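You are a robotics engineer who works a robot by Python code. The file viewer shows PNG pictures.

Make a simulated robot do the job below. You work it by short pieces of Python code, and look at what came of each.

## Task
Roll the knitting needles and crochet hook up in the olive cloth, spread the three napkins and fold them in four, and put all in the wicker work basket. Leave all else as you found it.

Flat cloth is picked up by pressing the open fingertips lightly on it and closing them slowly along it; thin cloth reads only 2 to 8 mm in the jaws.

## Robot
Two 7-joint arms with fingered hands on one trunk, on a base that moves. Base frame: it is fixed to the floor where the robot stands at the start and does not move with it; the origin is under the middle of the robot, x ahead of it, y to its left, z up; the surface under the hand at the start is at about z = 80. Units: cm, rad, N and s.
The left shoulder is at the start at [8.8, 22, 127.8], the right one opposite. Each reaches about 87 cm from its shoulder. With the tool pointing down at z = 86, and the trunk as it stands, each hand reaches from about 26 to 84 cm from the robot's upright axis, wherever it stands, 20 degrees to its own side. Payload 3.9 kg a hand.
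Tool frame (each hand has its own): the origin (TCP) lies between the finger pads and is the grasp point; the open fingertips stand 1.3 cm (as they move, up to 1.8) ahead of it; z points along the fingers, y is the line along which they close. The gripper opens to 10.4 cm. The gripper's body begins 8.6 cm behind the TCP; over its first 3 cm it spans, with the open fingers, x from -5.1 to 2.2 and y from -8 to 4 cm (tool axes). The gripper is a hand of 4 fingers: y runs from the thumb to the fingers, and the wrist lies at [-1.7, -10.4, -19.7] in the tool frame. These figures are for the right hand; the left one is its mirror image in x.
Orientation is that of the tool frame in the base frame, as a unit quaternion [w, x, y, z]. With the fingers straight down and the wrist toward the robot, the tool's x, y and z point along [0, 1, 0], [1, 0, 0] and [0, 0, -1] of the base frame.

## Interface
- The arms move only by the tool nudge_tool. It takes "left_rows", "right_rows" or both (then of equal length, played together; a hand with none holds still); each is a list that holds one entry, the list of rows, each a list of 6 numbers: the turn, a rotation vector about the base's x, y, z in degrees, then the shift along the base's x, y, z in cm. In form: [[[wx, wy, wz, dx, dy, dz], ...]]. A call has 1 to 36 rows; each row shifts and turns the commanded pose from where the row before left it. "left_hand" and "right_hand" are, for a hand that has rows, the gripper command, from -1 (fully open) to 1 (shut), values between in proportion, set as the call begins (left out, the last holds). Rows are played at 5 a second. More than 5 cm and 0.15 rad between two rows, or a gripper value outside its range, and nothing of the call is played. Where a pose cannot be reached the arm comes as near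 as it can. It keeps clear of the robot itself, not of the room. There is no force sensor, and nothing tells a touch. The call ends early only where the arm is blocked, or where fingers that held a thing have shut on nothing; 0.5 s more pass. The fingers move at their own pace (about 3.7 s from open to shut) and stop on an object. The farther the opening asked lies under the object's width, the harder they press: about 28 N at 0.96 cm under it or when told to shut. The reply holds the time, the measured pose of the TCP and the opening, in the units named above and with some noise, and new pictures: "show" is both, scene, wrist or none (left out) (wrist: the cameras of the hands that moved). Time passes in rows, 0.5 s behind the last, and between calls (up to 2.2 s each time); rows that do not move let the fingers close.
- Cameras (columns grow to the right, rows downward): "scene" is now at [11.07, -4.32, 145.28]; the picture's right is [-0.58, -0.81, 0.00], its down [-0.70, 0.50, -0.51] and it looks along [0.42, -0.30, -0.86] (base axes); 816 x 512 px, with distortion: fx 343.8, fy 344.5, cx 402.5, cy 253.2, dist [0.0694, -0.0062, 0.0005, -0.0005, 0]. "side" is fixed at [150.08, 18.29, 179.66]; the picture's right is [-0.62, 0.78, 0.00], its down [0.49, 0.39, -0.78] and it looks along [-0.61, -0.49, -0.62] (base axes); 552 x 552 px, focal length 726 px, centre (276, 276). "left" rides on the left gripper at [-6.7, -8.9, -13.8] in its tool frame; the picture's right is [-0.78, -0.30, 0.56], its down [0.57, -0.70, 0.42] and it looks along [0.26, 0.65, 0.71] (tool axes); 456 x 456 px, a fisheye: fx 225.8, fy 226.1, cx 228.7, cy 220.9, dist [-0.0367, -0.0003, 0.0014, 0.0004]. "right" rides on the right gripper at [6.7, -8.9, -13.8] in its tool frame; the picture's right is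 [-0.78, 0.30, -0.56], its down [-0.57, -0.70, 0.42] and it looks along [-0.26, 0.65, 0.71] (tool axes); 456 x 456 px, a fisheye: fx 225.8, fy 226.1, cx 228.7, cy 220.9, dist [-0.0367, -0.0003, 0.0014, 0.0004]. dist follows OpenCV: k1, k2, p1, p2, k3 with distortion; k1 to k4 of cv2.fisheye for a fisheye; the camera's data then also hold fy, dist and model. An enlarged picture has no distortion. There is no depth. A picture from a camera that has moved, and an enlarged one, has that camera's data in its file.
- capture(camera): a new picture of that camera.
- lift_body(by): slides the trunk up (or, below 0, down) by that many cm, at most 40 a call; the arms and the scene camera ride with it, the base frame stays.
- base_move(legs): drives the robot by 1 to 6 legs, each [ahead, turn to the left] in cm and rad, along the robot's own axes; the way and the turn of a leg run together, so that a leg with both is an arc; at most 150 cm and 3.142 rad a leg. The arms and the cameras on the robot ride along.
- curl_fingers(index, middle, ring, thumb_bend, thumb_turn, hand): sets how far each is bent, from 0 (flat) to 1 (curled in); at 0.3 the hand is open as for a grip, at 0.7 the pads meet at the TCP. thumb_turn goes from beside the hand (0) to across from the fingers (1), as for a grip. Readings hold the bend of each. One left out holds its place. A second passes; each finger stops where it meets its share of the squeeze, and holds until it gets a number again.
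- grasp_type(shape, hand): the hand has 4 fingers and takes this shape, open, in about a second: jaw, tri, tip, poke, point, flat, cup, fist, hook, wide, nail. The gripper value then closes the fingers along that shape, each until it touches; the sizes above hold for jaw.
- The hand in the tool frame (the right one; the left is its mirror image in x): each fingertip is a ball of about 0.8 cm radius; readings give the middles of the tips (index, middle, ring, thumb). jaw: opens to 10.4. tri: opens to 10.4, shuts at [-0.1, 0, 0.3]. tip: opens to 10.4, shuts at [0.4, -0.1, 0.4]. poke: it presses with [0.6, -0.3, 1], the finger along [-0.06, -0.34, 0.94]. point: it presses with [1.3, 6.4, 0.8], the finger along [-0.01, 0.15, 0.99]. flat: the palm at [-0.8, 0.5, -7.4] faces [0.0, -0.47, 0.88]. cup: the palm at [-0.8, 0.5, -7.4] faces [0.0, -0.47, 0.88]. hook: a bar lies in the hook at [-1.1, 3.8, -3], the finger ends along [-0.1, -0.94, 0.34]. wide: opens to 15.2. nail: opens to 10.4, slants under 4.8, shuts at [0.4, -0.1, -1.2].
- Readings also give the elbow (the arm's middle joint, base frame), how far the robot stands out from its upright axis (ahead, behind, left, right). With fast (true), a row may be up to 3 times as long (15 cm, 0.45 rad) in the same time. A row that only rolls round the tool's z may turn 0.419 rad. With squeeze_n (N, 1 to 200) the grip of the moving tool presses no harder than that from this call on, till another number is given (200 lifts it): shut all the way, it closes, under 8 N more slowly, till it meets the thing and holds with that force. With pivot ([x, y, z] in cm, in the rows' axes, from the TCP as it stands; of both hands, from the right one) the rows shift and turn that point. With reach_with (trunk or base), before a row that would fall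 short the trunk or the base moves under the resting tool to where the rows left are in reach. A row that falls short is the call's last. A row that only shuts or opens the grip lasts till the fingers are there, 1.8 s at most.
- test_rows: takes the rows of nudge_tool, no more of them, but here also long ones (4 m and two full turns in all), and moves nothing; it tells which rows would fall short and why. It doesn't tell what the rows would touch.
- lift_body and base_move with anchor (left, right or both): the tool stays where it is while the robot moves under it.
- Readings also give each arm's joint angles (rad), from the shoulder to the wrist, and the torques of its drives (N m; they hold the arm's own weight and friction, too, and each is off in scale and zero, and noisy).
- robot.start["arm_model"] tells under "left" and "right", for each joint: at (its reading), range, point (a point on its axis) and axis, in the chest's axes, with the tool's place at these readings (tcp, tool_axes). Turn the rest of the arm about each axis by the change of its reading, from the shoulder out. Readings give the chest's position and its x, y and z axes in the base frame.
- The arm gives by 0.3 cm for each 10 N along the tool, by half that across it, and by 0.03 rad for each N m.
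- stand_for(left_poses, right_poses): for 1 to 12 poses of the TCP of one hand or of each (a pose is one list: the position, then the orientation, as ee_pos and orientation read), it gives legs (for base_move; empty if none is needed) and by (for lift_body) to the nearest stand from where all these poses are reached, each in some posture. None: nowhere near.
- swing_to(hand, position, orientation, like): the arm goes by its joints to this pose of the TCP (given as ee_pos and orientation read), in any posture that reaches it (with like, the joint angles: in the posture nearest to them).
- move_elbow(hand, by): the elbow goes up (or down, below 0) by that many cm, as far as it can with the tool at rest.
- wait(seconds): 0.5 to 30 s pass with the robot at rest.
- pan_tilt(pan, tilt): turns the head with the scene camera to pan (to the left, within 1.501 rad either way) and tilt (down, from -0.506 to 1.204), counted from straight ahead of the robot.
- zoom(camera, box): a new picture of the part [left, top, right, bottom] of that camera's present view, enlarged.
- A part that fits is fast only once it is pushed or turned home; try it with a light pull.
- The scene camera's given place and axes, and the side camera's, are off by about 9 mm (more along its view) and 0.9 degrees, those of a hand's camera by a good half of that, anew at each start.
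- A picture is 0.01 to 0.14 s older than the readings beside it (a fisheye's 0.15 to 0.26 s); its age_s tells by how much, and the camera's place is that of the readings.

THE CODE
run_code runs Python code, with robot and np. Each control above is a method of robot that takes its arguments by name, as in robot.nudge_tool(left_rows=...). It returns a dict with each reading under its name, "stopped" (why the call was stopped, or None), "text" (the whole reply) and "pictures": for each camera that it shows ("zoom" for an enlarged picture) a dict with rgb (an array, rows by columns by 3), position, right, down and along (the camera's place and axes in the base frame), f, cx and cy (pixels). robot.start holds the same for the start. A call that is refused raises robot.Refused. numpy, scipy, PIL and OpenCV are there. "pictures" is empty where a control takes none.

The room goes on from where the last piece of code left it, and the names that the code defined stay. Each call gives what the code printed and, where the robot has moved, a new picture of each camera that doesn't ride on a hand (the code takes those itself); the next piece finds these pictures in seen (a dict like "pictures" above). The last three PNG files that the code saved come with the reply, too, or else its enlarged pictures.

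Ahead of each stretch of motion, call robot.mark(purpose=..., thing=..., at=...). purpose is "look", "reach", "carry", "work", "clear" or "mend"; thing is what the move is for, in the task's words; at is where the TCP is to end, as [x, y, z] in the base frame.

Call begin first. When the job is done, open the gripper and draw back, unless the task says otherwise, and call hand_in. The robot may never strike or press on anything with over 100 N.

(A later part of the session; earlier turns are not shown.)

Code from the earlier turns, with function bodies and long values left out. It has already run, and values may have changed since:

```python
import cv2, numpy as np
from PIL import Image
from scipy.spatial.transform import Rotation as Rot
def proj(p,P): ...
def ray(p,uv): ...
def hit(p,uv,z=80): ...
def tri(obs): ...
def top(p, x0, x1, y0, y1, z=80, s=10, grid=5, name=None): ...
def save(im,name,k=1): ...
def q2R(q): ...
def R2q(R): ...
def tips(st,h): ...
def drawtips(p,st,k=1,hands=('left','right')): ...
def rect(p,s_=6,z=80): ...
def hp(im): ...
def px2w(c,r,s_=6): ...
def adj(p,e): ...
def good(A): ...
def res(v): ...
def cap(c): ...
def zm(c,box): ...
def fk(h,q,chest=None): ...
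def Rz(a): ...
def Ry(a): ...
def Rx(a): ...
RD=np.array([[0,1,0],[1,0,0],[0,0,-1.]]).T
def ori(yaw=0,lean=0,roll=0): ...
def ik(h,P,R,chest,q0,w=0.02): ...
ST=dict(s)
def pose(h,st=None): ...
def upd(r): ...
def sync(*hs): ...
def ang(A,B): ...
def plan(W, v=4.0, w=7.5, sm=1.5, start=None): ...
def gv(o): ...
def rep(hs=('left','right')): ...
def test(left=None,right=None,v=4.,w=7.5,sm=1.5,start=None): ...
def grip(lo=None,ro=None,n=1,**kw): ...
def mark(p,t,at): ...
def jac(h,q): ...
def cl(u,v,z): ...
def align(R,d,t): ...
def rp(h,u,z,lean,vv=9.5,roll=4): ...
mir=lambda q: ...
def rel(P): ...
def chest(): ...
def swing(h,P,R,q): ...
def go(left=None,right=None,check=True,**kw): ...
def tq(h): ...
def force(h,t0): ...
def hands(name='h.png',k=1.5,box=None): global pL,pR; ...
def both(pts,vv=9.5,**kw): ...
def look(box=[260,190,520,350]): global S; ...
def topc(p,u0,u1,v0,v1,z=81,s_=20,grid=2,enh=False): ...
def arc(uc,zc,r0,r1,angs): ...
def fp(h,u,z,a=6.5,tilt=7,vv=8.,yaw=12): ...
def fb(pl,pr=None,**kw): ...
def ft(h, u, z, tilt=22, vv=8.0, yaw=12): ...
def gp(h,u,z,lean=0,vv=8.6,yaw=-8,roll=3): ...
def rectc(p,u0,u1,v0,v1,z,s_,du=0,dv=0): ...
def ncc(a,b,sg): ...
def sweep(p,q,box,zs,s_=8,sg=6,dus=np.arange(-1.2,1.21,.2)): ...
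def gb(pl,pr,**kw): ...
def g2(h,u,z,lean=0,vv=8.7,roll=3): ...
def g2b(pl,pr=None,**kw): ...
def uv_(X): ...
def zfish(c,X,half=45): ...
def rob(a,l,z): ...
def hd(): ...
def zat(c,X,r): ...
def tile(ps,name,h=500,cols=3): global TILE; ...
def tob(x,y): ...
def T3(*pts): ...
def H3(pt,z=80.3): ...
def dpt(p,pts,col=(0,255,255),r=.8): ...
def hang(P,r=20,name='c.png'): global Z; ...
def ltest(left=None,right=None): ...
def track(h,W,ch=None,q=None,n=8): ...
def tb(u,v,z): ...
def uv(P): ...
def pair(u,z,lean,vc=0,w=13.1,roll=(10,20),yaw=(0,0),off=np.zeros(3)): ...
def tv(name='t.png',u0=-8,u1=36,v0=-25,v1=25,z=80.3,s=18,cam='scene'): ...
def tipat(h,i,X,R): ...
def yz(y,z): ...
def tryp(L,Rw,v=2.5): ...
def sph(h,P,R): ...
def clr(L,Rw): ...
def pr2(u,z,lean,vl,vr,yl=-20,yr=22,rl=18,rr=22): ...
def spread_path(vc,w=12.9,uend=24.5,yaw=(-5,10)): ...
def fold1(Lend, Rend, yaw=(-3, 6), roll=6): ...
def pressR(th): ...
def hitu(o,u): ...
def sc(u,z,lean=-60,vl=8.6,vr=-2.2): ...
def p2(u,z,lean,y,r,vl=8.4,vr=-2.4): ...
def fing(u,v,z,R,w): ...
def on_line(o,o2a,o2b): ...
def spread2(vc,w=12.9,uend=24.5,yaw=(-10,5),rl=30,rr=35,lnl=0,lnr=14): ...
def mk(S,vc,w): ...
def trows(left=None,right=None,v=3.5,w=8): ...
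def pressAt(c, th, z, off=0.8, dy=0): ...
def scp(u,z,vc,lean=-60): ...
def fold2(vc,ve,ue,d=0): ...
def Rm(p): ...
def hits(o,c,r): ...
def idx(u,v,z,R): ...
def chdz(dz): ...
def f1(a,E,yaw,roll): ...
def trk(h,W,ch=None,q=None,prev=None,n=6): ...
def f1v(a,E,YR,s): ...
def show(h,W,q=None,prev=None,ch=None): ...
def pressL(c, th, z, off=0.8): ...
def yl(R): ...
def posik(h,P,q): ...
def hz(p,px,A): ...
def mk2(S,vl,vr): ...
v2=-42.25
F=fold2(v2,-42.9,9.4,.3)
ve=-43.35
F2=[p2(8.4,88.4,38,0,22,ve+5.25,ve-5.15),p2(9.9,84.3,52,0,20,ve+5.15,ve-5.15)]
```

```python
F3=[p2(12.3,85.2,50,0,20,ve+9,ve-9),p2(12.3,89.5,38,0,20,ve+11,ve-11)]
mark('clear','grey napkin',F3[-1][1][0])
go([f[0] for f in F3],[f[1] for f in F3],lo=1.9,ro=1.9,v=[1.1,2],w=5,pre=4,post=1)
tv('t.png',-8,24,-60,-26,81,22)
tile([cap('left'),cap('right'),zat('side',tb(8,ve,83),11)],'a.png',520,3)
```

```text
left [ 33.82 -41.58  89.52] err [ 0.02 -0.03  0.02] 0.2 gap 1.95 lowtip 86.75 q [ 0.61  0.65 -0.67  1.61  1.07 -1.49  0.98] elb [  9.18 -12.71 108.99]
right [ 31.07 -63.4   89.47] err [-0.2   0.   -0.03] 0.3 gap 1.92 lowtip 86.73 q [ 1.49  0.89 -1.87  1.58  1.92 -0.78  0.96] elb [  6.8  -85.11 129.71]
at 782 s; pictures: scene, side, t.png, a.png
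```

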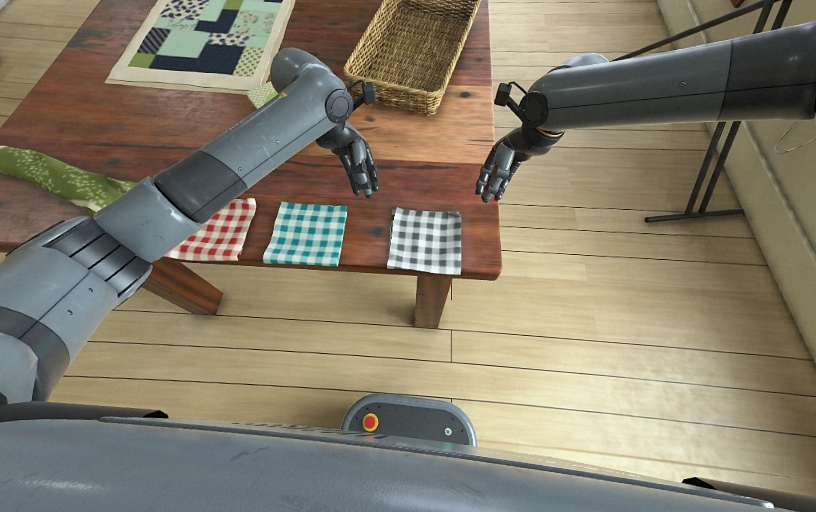

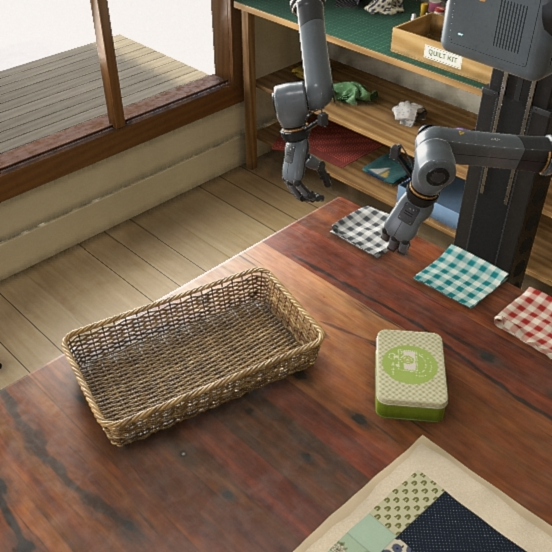

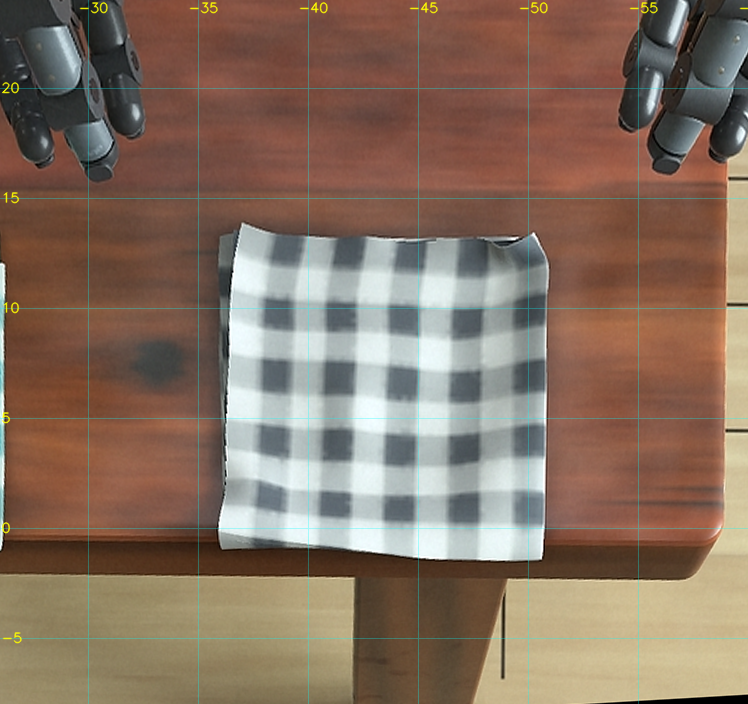

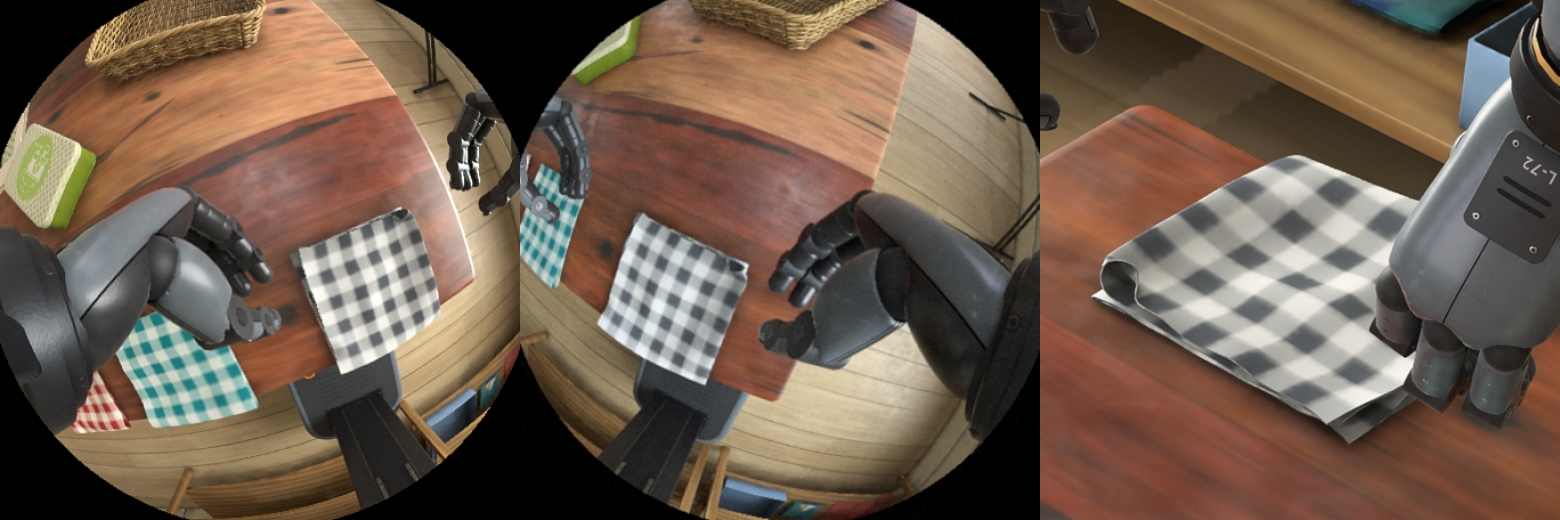

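```python
a=tv(None,-8,20,-56,14,80.8,18)
b=tv(None,32,96,-66,-12,87.7,12)
c=tv(None,32,96,-66,-12,81,12,cam='side')
d=tv(None,32,96,-66,-12,87.7,12,cam='side')
Image.fromarray(a).save('t.png');Image.fromarray(np.hstack([b,d,c])).save('b.png')
print(ST['trunk travel left (down, up)'],ST['stands out'])
```

```text
[-71.9, 22.1] [64.0, 24.0, 44.0, 44.0]
at 782 s; pictures: t.png, b.png
```

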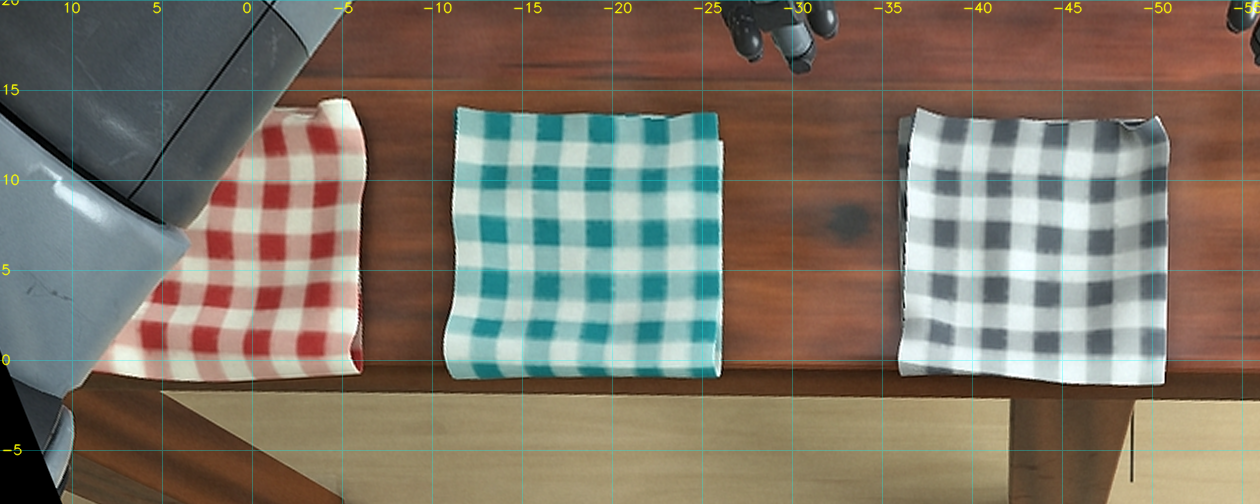

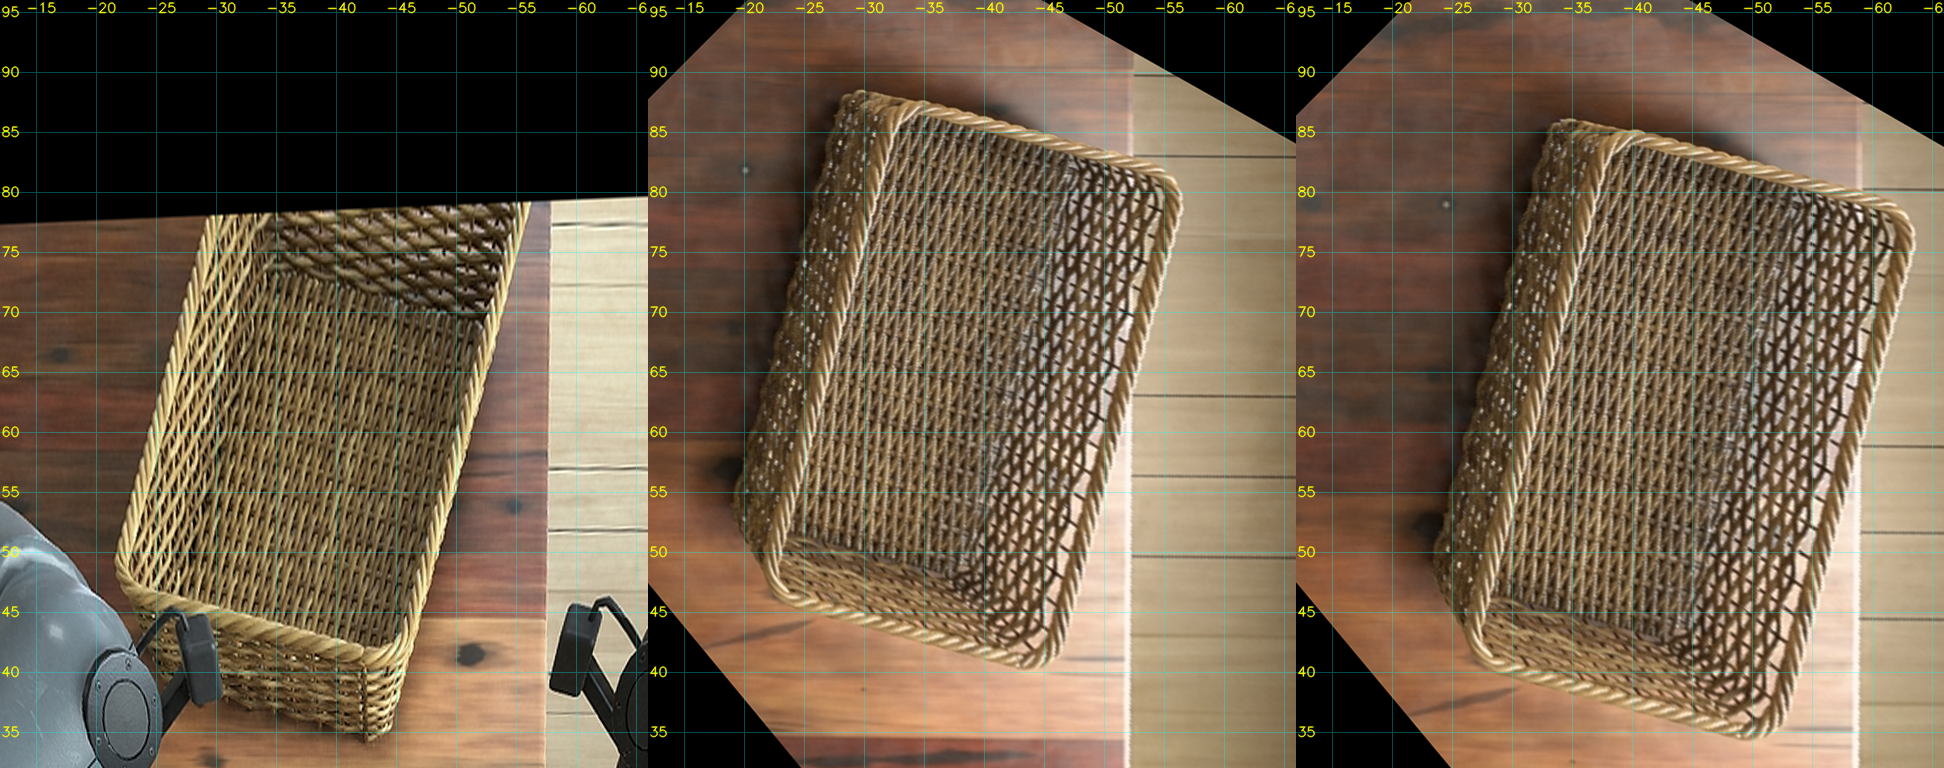

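```python
def Rx_(a): return Rot.from_euler('x',a,degrees=True).as_matrix()
def ob(yaw,lean,bank): return Rz(-6.6+yaw)@Rx(bank)@Ry(lean)@RD
BC=np.array([63.95,-39.2]);BH=-15.2
def bk(s,t,z):
    a=np.radians(BH);return tb(BC[0]+s*np.cos(a)-t*np.sin(a),BC[1]+s*np.sin(a)+t*np.cos(a),z)
def bs(P):
    a=np.radians(BH);d=uv(P)[:2]-BC;return np.array([d[0]*np.cos(a)+d[1]*np.sin(a),-d[0]*np.sin(a)+d[1]*np.cos(a),P[2]])
vT,vG=-18.6,-43.2
def appr(v,yaw,bank,v0,y0,b0):
    return [(tb(6,v0+(v-v0)*.45,92),ob(y0,5,b0)),(tb(-2.5,v0+(v-v0)*.9,86.5),ob(yaw,-35,bank*2)),(tb(-2,v,80.8),ob(yaw,-55,bank)),(tb(.55,v,79.2),ob(yaw,-55,bank))]
LA=appr(vT,-6,-2.5,-32.3,-6,-14);RA=appr(vG,8,2.5,-54.3,6,14)
show('left',LA+[(tb(-1,vT,78),LA[-1][1]),(tb(-.6,vT,81.35),ob(-6,-60,-2.5)),(tb(6,vT,97),ob(-6,-45,-2.5))]);print()
show('right',RA+[(tb(-1,vG,78),RA[-1][1]),(tb(-.6,vG,81.35),ob(8,-60,2.5)),(tb(6,vG,97),ob(8,-45,2.5))])
print(clr(LA,RA));print(trows(LA,RA,v=[3.2,3.2,2.2,1.2],w=7.5))
T7=np.array([[1.07,4.3,.35],[-1.15,4.3,.35],[-3.35,4.3,0],[0,-4.3,.2]])
for i in range(4): print(uv(RA[-1][0]+RA[-1][1]@T7[i]).round(2),uv(LA[-1][0]+LA[-1][1]@(T7[i]*[-1,1,1])).round(2))
```

```text
[ 0.09  0.98 -0.55  2.25  0.58 -1.09  0.93] q6min 1.09 e 0.0
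[-0.81  0.23 -0.26  2.1  -0.63 -0.02  0.79] q6min 0.02 e 0.01
[-0.69 -0.11 -0.05  1.65 -0.49  0.65  0.39] q6min 0.11 e 0.0
[-0.59 -0.11 -0.02  1.55 -0.47  0.65  0.37] q6min 0.65 e 0.0
[-0.61 -0.12 -0.02  1.52 -0.46  0.7   0.35] q6min 0.66 e 0.0
[-0.63 -0.13 -0.02  1.58 -0.45  0.75  0.35] q6min 0.71 e 0.0
[-0.58  0.32 -0.21  2.21 -0.5  -0.18  0.74] q6min 0.01 e 0.0

[ 1.32  1.12 -1.88  2.18  0.44 -0.73  1.86] q6min 0.57 e 0.01
[ 0.85  0.73 -2.02  2.   -0.72 -1.52  2.24] q6min 0.85 e 0.0
[ 0.7   0.46 -2.09  1.47 -0.98 -1.7   2.42] q6min 1.55 e 0.0
[ 0.71  0.43 -2.07  1.36 -0.95 -1.64  2.48] q6min 1.64 e 0.0
[ 0.67  0.4  -2.09  1.33 -0.97 -1.66  2.49] q6min 1.64 e 0.0
[ 0.7   0.43 -2.08  1.39 -1.01 -1.73  2.46] q6min 1.67 e 0.0
[ 1.02  0.79 -1.88  2.06 -0.65 -1.51  2.13] q6min 1.51 e 0.0
[14.0, 10.9, 10.3, 10.3]
every row is in reach

[  3.15 -41.9   82.57] [  3.19 -19.81  82.57]
[  3.46 -44.1   82.47] [  3.42 -17.6   82.47]
[  3.48 -46.32  82.57] [  3.37 -15.38  82.57]
[ -1.75 -43.36  75.57] [ -1.76 -18.52  75.57]
at 782 s; pictures: scene, side
```

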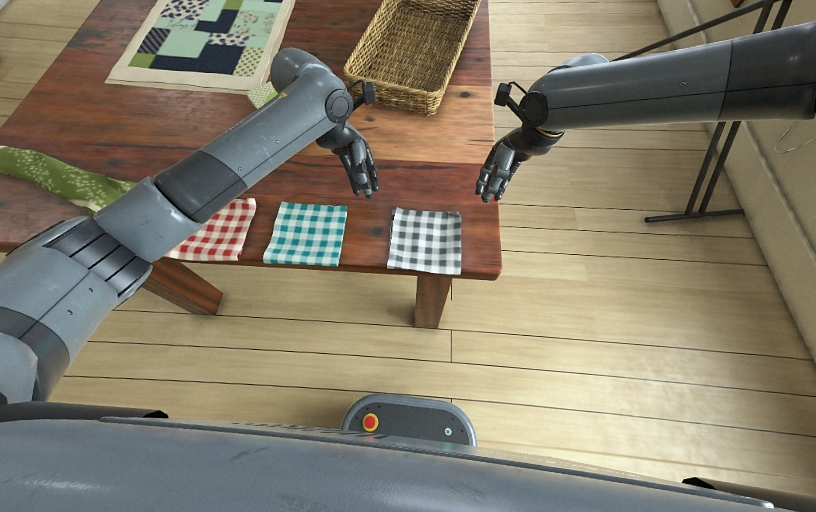

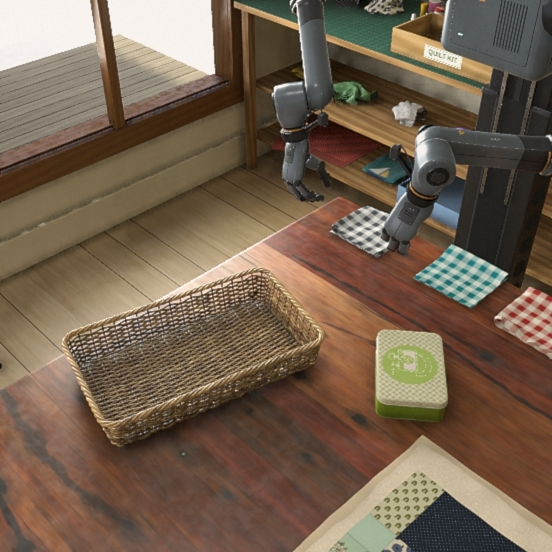

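```python
def chAt(u,v,hd,z):
    return (tb(u,v,z),Rz(-6.6+hd))
def lay(off,bank,s1=-15.2,t=0,zf=81):
    S=[(-30,104,-50),(-8,103,-48),(s1+17.5,zf+14.6,-45),(s1+11,zf+12,-40),(s1+5.5,zf+7.5,-31),(s1+1.5,zf+3.6,-23),(s1,zf+2,-20)]
    return [(bk(s,t,z),ob(BH+off,l,bank)) for s,z,l in S]
for dz in(-12,-16):
  ch=chAt(-17.5,-41,2,126.7+dz)
  print('dz',dz,'right');W=lay(8,2.5);q,e=ik('right',*W[0],ch,np.array([1.02,.79,-1.88,2.06,-.65,-1.51,2.13]),w=.3);show('right',W,q,W[0],ch)
  print('left');W=lay(-6,-2.5);q,e=ik('left',*W[0],ch,np.array([-.2,.5,-.5,2.1,-.5,-.5,1.]),w=.3);show('left',W,q,W[0],ch)
```

```text
dz -12 right
[ 1.24  0.41 -1.48  1.98 -0.25 -1.98  1.76] q6min 1.98 e 0.0
[ 1.29  0.55 -1.42  1.49 -0.13 -1.34  1.82] q6min 1.34 e 0.0
[ 1.29  0.36 -1.5   0.91 -0.13 -0.95  1.95] q6min 0.95 e 0.0
[ 1.22  0.45 -1.47  1.22 -0.08 -1.14  1.88] q6min 0.98 e 0.0
[ 1.16  0.46 -1.46  1.37  0.02 -1.23  1.83] q6min 1.15 e 0.0
[ 1.12  0.45 -1.45  1.44  0.11 -1.27  1.8 ] q6min 1.24 e 0.0
[ 1.1   0.44 -1.45  1.46  0.14 -1.28  1.79] q6min 1.27 e 0.0
left
[ 0.09  0.72 -0.53  2.43 -0.23 -0.73  0.89] q6min 0.73 e 0.0
[ 0.69  0.45 -0.63  1.62 -0.07 -0.56  0.86] q6min 0.56 e 0.0
[ 0.92  0.18 -0.59  0.9  -0.12 -0.22  0.83] q6min 0.22 e 0.0
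[ 0.74  0.35 -0.69  1.3  -0.03 -0.44  0.83] q6min 0.27 e 0.0
[ 0.66  0.48 -0.77  1.51  0.1  -0.61  0.8 ] q6min 0.47 e 0.0
[ 0.61  0.55 -0.82  1.61  0.2  -0.72  0.77] q6min 0.63 e 0.0
[ 0.59  0.57 -0.84  1.64  0.24 -0.75  0.76] q6min 0.72 e 0.0
dz -16 right
[ 1.24  0.4  -1.37  2.   -0.25 -1.99  1.65] q6min 1.99 e 0.0
[ 1.28  0.54 -1.29  1.51 -0.12 -1.35  1.7 ] q6min 1.35 e 0.0
[ 1.29  0.39 -1.37  0.98 -0.13 -0.98  1.82] q6min 0.98 e 0.0
[ 1.21  0.46 -1.35  1.28 -0.08 -1.17  1.76] q6min 1.01 e 0.0
[ 1.14  0.47 -1.33  1.43  0.02 -1.28  1.71] q6min 1.19 e 0.0
[ 1.09  0.46 -1.33  1.51  0.11 -1.33  1.68] q6min 1.29 e 0.0
[ 1.07  0.45 -1.33  1.52  0.14 -1.35  1.68] q6min 1.33 e 0.0
left
[ 0.2   0.75 -0.49  2.49 -0.1  -0.85  0.87] q6min 0.85 e 0.0
[ 0.75  0.48 -0.61  1.66  0.03 -0.64  0.82] q6min 0.64 e 0.0
[ 0.97  0.24 -0.64  1.    0.   -0.32  0.8 ] q6min 0.32 e 0.0
[ 0.79  0.39 -0.69  1.37  0.07 -0.52  0.79] q6min 0.36 e 0.0
[ 0.7   0.51 -0.75  1.58  0.18 -0.69  0.76] q6min 0.56 e 0.0
[ 0.65  0.57 -0.79  1.69  0.27 -0.81  0.74] q6min 0.71 e 0.0
[ 0.63  0.59 -0.8   1.72  0.3  -0.84  0.73] q6min 0.81 e 0.0
at 782 s; pictures: none, as the robot has not moved
```

```python
mark('reach','teal and grey napkins',RA[-1][0])
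go(LA,RA,lo=7,ro=7,v=[3.2,3.2,2.2,1.2],w=7.5,post=1)
for h in('left','right'): print(h,np.array([uv(t) for t in tips(ST,h)]).round(2))
tile([dpt(zat('left',pose('left')[0],8),tips(ST,'left')),dpt(zat('right',pose('right')[0],8),tips(ST,'right')),zat('side',tb(2,-19,81),10),zat('side',tb(2,-43,81),10)],'a.png',520,2)
```

```text
left [ 23.75 -26.53  79.14] err [ 0.04  0.01 -0.06] 0.4 gap 7.02 lowtip 74.5 q [-0.6   0.14 -0.24  1.66  0.08  0.55 -0.  ] elb [-26.1  -19.19 101.5 ]
right [ 20.8  -50.94  79.16] err [-0.08  0.04 -0.04] 0.3 gap 7.23 lowtip 74.55 q [ 0.7   0.43 -2.06  1.36 -0.96 -1.64  2.48] elb [ -1.   -78.19 105.31]
left [[  3.2  -19.86  82.42]
 [  3.48 -17.74  82.36]
 [  3.53 -15.43  82.45]
 [ -1.74 -18.51  75.3 ]]
right [[  3.08 -41.81  82.41]
 [  3.34 -44.    82.33]
 [  3.36 -46.25  82.37]
 [ -1.75 -43.27  75.35]]
at 787 s; pictures: scene, side, a.png
```

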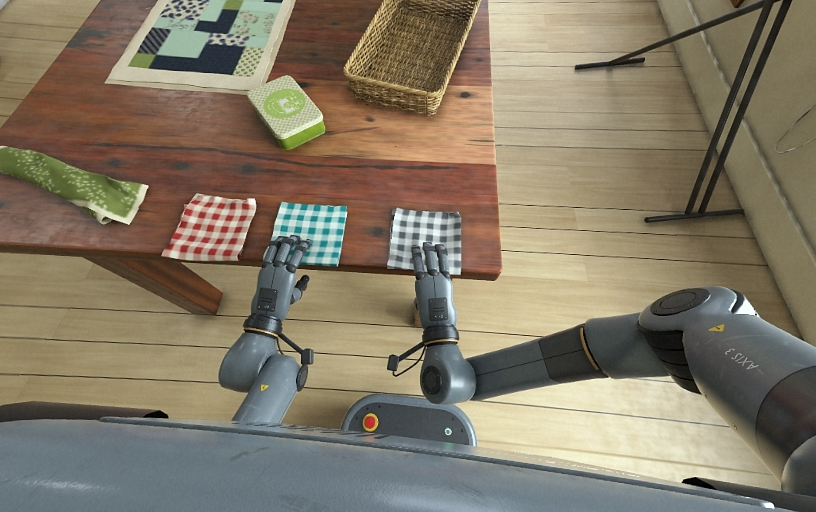

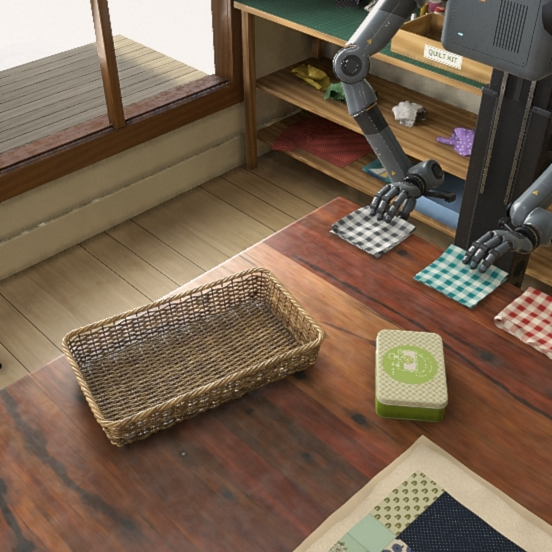

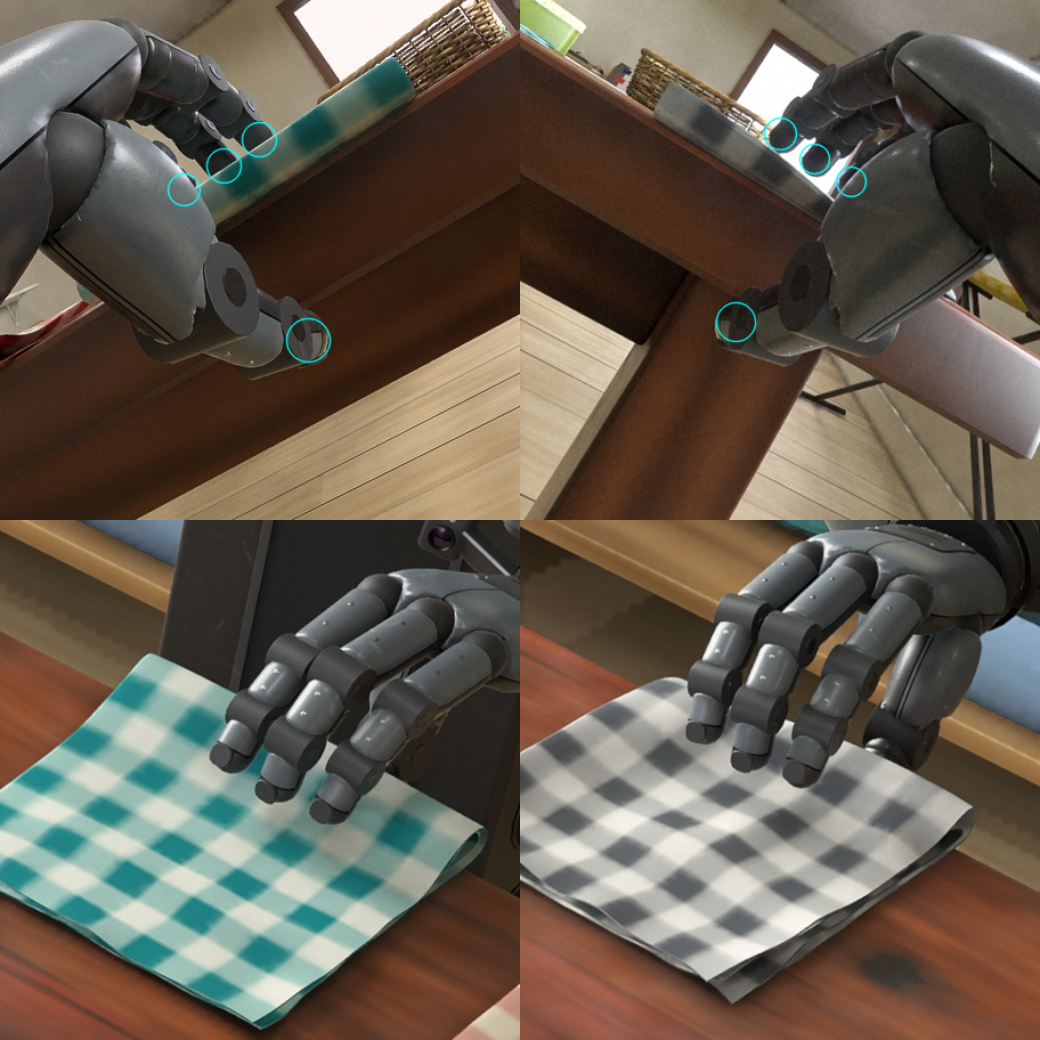

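```python
mark('work','teal and grey napkins: draw them over the edge',tb(-1.15,vG,77.85))
go([(tb(.55,vT,77.85),None)],[(tb(.55,vG,77.85),None)],v=.6,post=0)
for h in('left','right'): print(h,np.array([uv(t) for t in tips(ST,h)]).round(2))
```

```text
left [ 23.73 -26.51  77.88] err [0.02 0.03 0.03] 0.3 gap 7.02 lowtip 73.23 q [-0.58  0.14 -0.24  1.6   0.09  0.58 -0.01] elb [-25.52 -19.2  101.21]
right [ 20.76 -50.98  77.84] err [-0.12 -0.   -0.01] 0.3 gap 7.23 lowtip 73.23 q [ 0.67  0.4  -2.07  1.29 -0.97 -1.62  2.51] elb [ -1.49 -77.59 104.69]
left [[  3.17 -19.83  81.17]
 [  3.44 -17.71  81.11]
 [  3.49 -15.41  81.2 ]
 [ -1.75 -18.5   74.03]]
right [[  3.04 -41.85  81.09]
 [  3.31 -44.04  81.01]
 [  3.33 -46.29  81.05]
 [ -1.78 -43.32  74.03]]
at 788 s; pictures: scene, side
```

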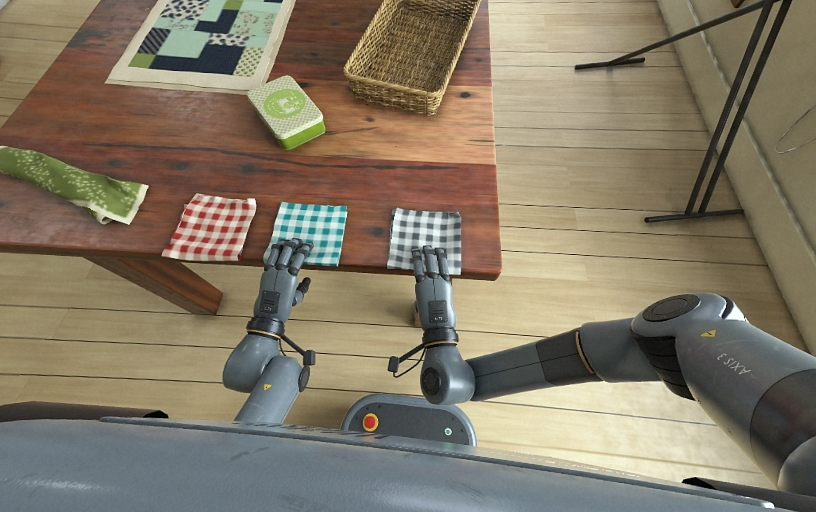

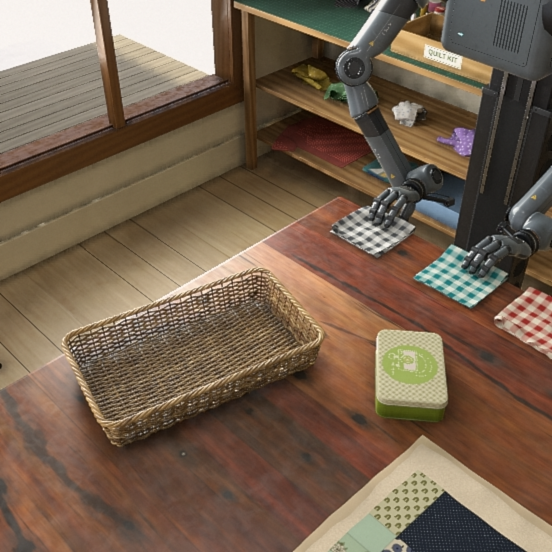

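```python
go([(tb(.5,vT,77.5),None),(tb(-1.2,vT,77.5),None)],[(tb(.5,vG,77.45),None),(tb(-1.15,vG,77.45),None)],v=[.3,.5],post=0)
for h in('left','right'): print(h,np.array([uv(t) for t in tips(ST,h)]).round(2))
a=tv('t.png',-8,20,-56,-4,80.8,22)
tile([dpt(zat('left',pose('left')[0],8),tips(ST,'left')),dpt(zat('right',pose('right')[0],8),tips(ST,'right')),zat('side',tb(4,-19,81),10),zat('side',tb(4,-43,81),10)],'a.png',520,2)
```

```text
left [ 21.96 -26.37  77.66] err [-0.01 -0.03  0.16] 0.4 gap 6.99 lowtip 73.0 q [-0.62  0.14 -0.25  1.61  0.09  0.62 -0.01] elb [-26.51 -19.23 101.8 ]
right [ 19.08 -50.77  77.55] err [-0.11  0.01  0.1 ] 0.3 gap 7.11 lowtip 72.94 q [ 0.65  0.4  -2.07  1.3  -0.99 -1.66  2.5 ] elb [ -2.2  -77.49 104.19]
left [[  1.51 -19.89  80.99]
 [  1.71 -17.66  81.03]
 [  1.7  -15.47  80.99]
 [ -3.5  -18.57  73.8 ]]
right [[  1.31 -41.91  80.93]
 [  1.67 -44.03  80.87]
 [  1.68 -46.36  80.98]
 [ -3.47 -43.3   73.74]]
at 790 s; pictures: scene, side, t.png, a.png
```

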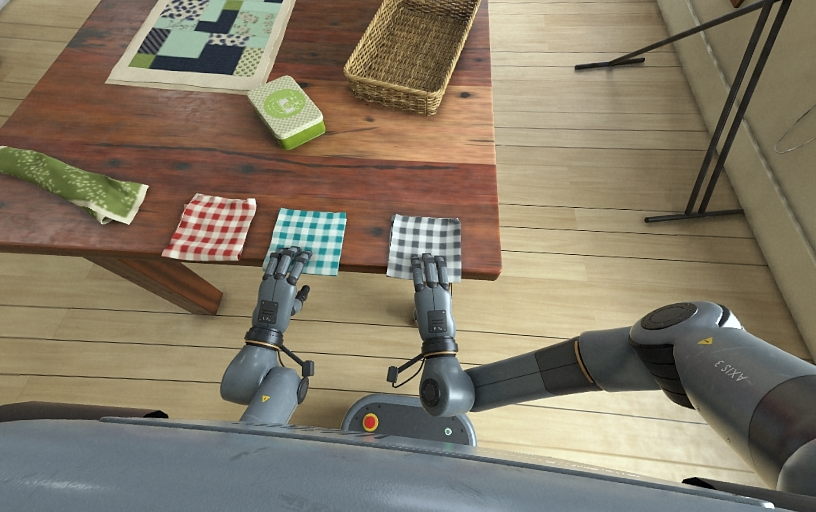

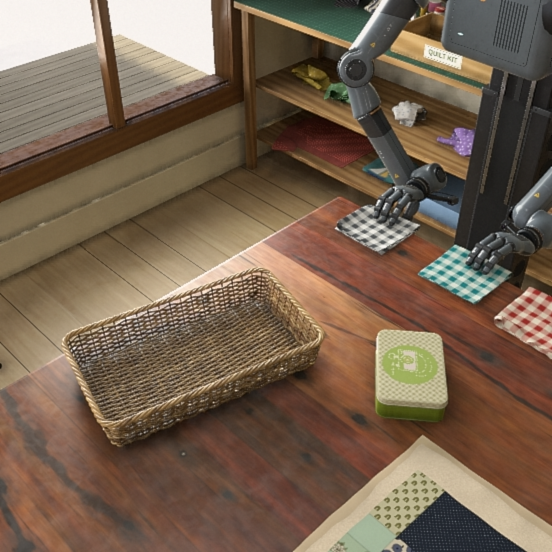

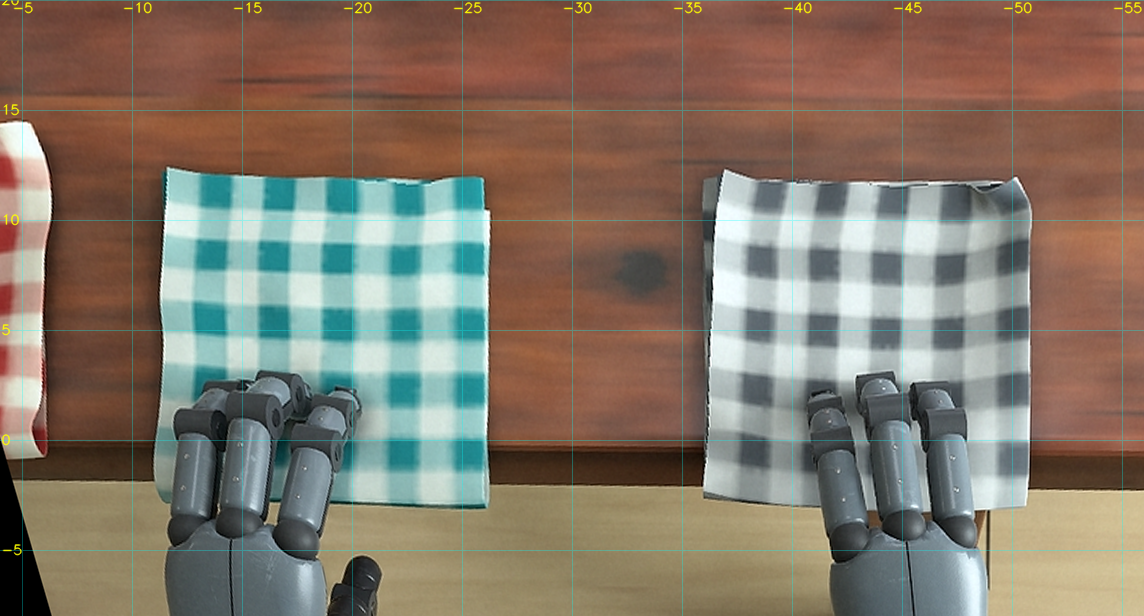

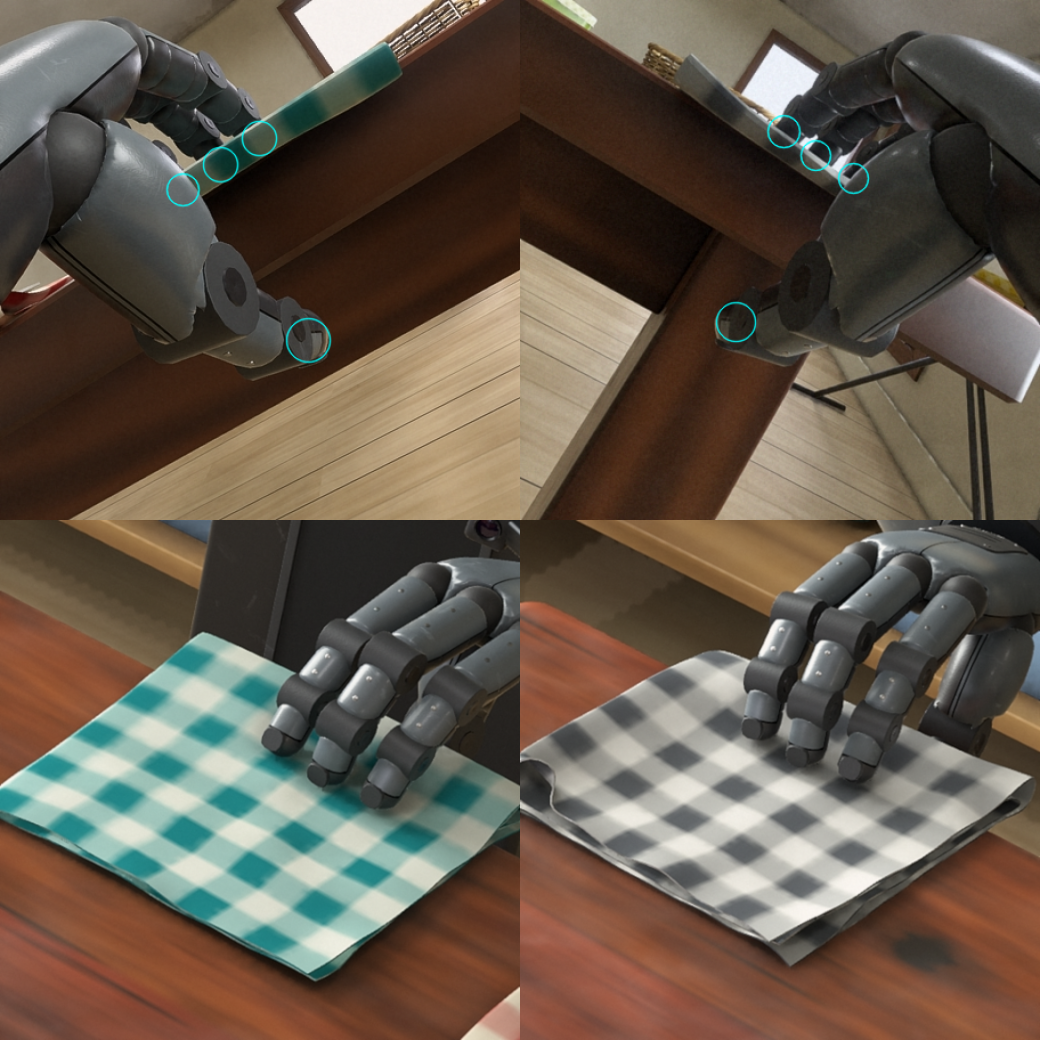

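```python
mark('reach','teal and grey napkins',tb(-.7,vG,81.3))
go([(tb(-1.1,vT,78.4),None),(tb(-.4,vT,79.4),None)],[(tb(-1.05,vG,78.4),None),(tb(-.35,vG,79.4),None)],v=.7,quiet=True)
go([(tb(-.75,vT,81.35),None)],[(tb(-.65,vG,81.35),None)],lo=0,ro=0,v=.25,post=6,squeeze_n=12)
print(np.array(ST['left_fingertips']),np.array(ST['right_fingertips']))
a=tv('t.png',-8,20,-56,-4,80.8,22)
tile([dpt(zat('left',pose('left')[0],7),tips(ST,'left')),dpt(zat('right',pose('right')[0],7),tips(ST,'right')),zat('side',tb(4,-19,81),10),zat('side',tb(4,-43,81),10)],'a.png',520,2)
```

```text
left [ 22.45 -26.42  81.29] err [ 0.03 -0.03 -0.06] 0.4 gap 0.87 lowtip 80.21 q [-0.68  0.15 -0.25  1.76  0.06  0.51  0.01] elb [-28.1  -19.08 102.59]
right [ 19.52 -50.88  81.33] err [-0.17 -0.04 -0.02] 0.2 gap 0.57 lowtip 79.94 q [ 0.71  0.47 -2.06  1.48 -0.98 -1.67  2.42] elb [ -0.89 -79.49 105.98]
[[-0.81  1.33  0.47]
 [ 1.11  1.68  0.29]
 [ 3.09  1.47  0.02]
 [ 0.03 -0.31  0.05]] [[ 0.81  0.98  0.29]
 [-1.06  1.3   0.31]
 [-3.04  1.34 -0.02]
 [ 0.06 -0.59  0.2 ]]
at 797 s; pictures: scene, side, t.png, a.png
```

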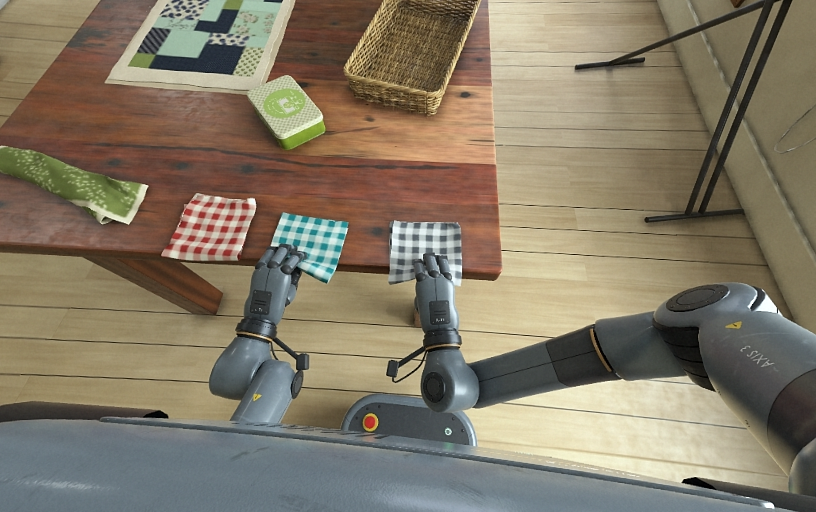

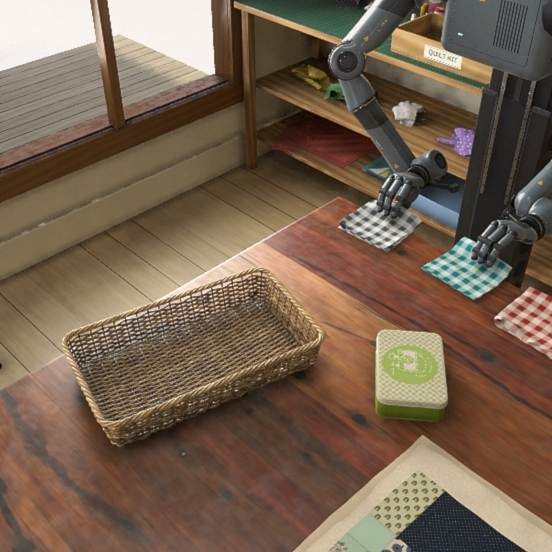

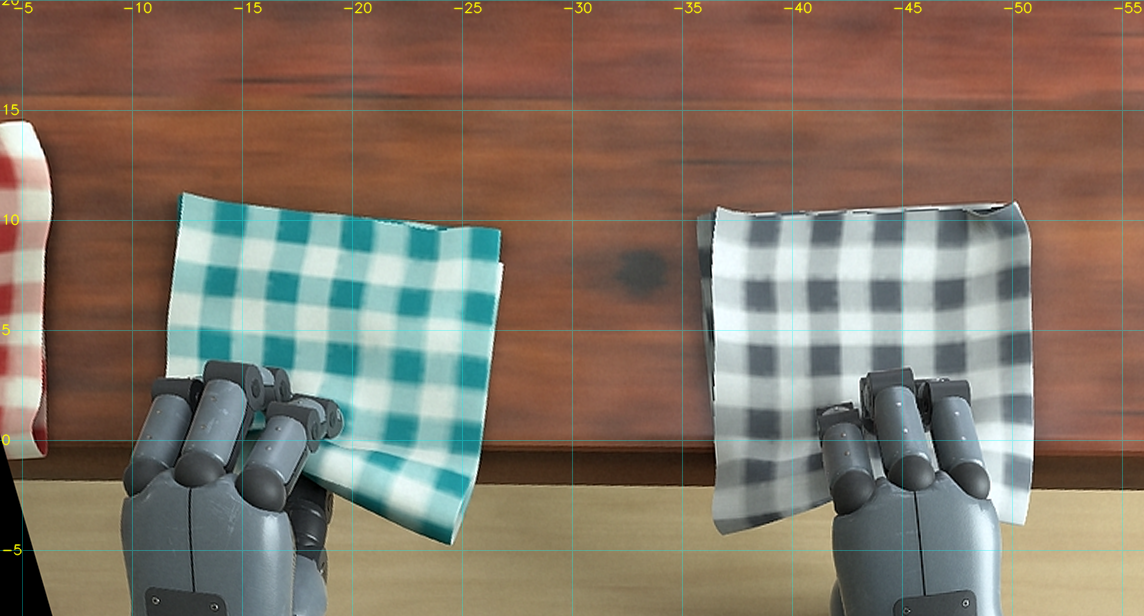

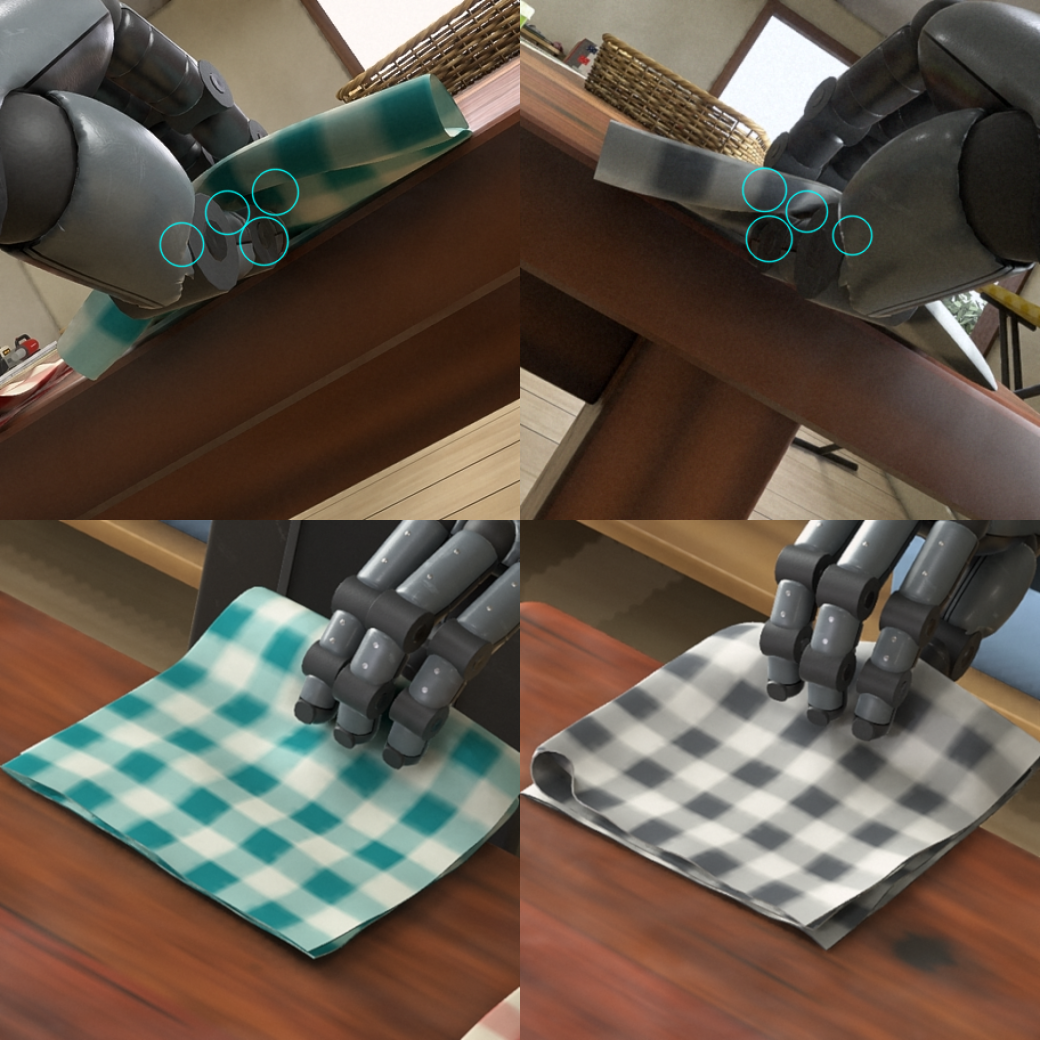

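```python
LW=[(tb(1.5,vT,85),ob(-6,-55,-2.5)),(tb(5,vT,92),ob(-6,-52,-2.5)),(tb(8,vT,100),ob(-6,-50,-2.5))]
RW=[(tb(1.5,vG,85),ob(8,-55,2.5)),(tb(5,vG,92),ob(8,-52,2.5)),(tb(8,vG,100),ob(8,-50,2.5))]
print(trows(LW,RW,v=[1.3,2,2.2]))
mark('carry','teal and grey napkins to the basket',RW[-1][0])
go(LW,RW,v=[1.3,2,2.2],post=1)
tile([zat('scene',tb(8,-31,95),17),cap('left'),zat('side',tb(10,-31,94),19),cap('right')],'a.png',560,2)
```

```text
every row is in reach

left [ 31.09 -27.47 100.09] err [-0.02 -0.07  0.09] 0.5 gap 0.87 lowtip 99.02 q [-0.54  0.15 -0.18  2.29 -0.02 -0.23  0.14] elb [-24.3  -18.71 100.7 ]
right [ 28.19 -51.87 100.06] err [-0.09 -0.04  0.06] 0.4 gap 0.54 lowtip 98.68 q [ 1.05  0.8  -1.85  2.05 -0.68 -1.51  2.13] elb [  3.7  -85.89 117.68]
at 802 s; pictures: scene, side, a.png
```

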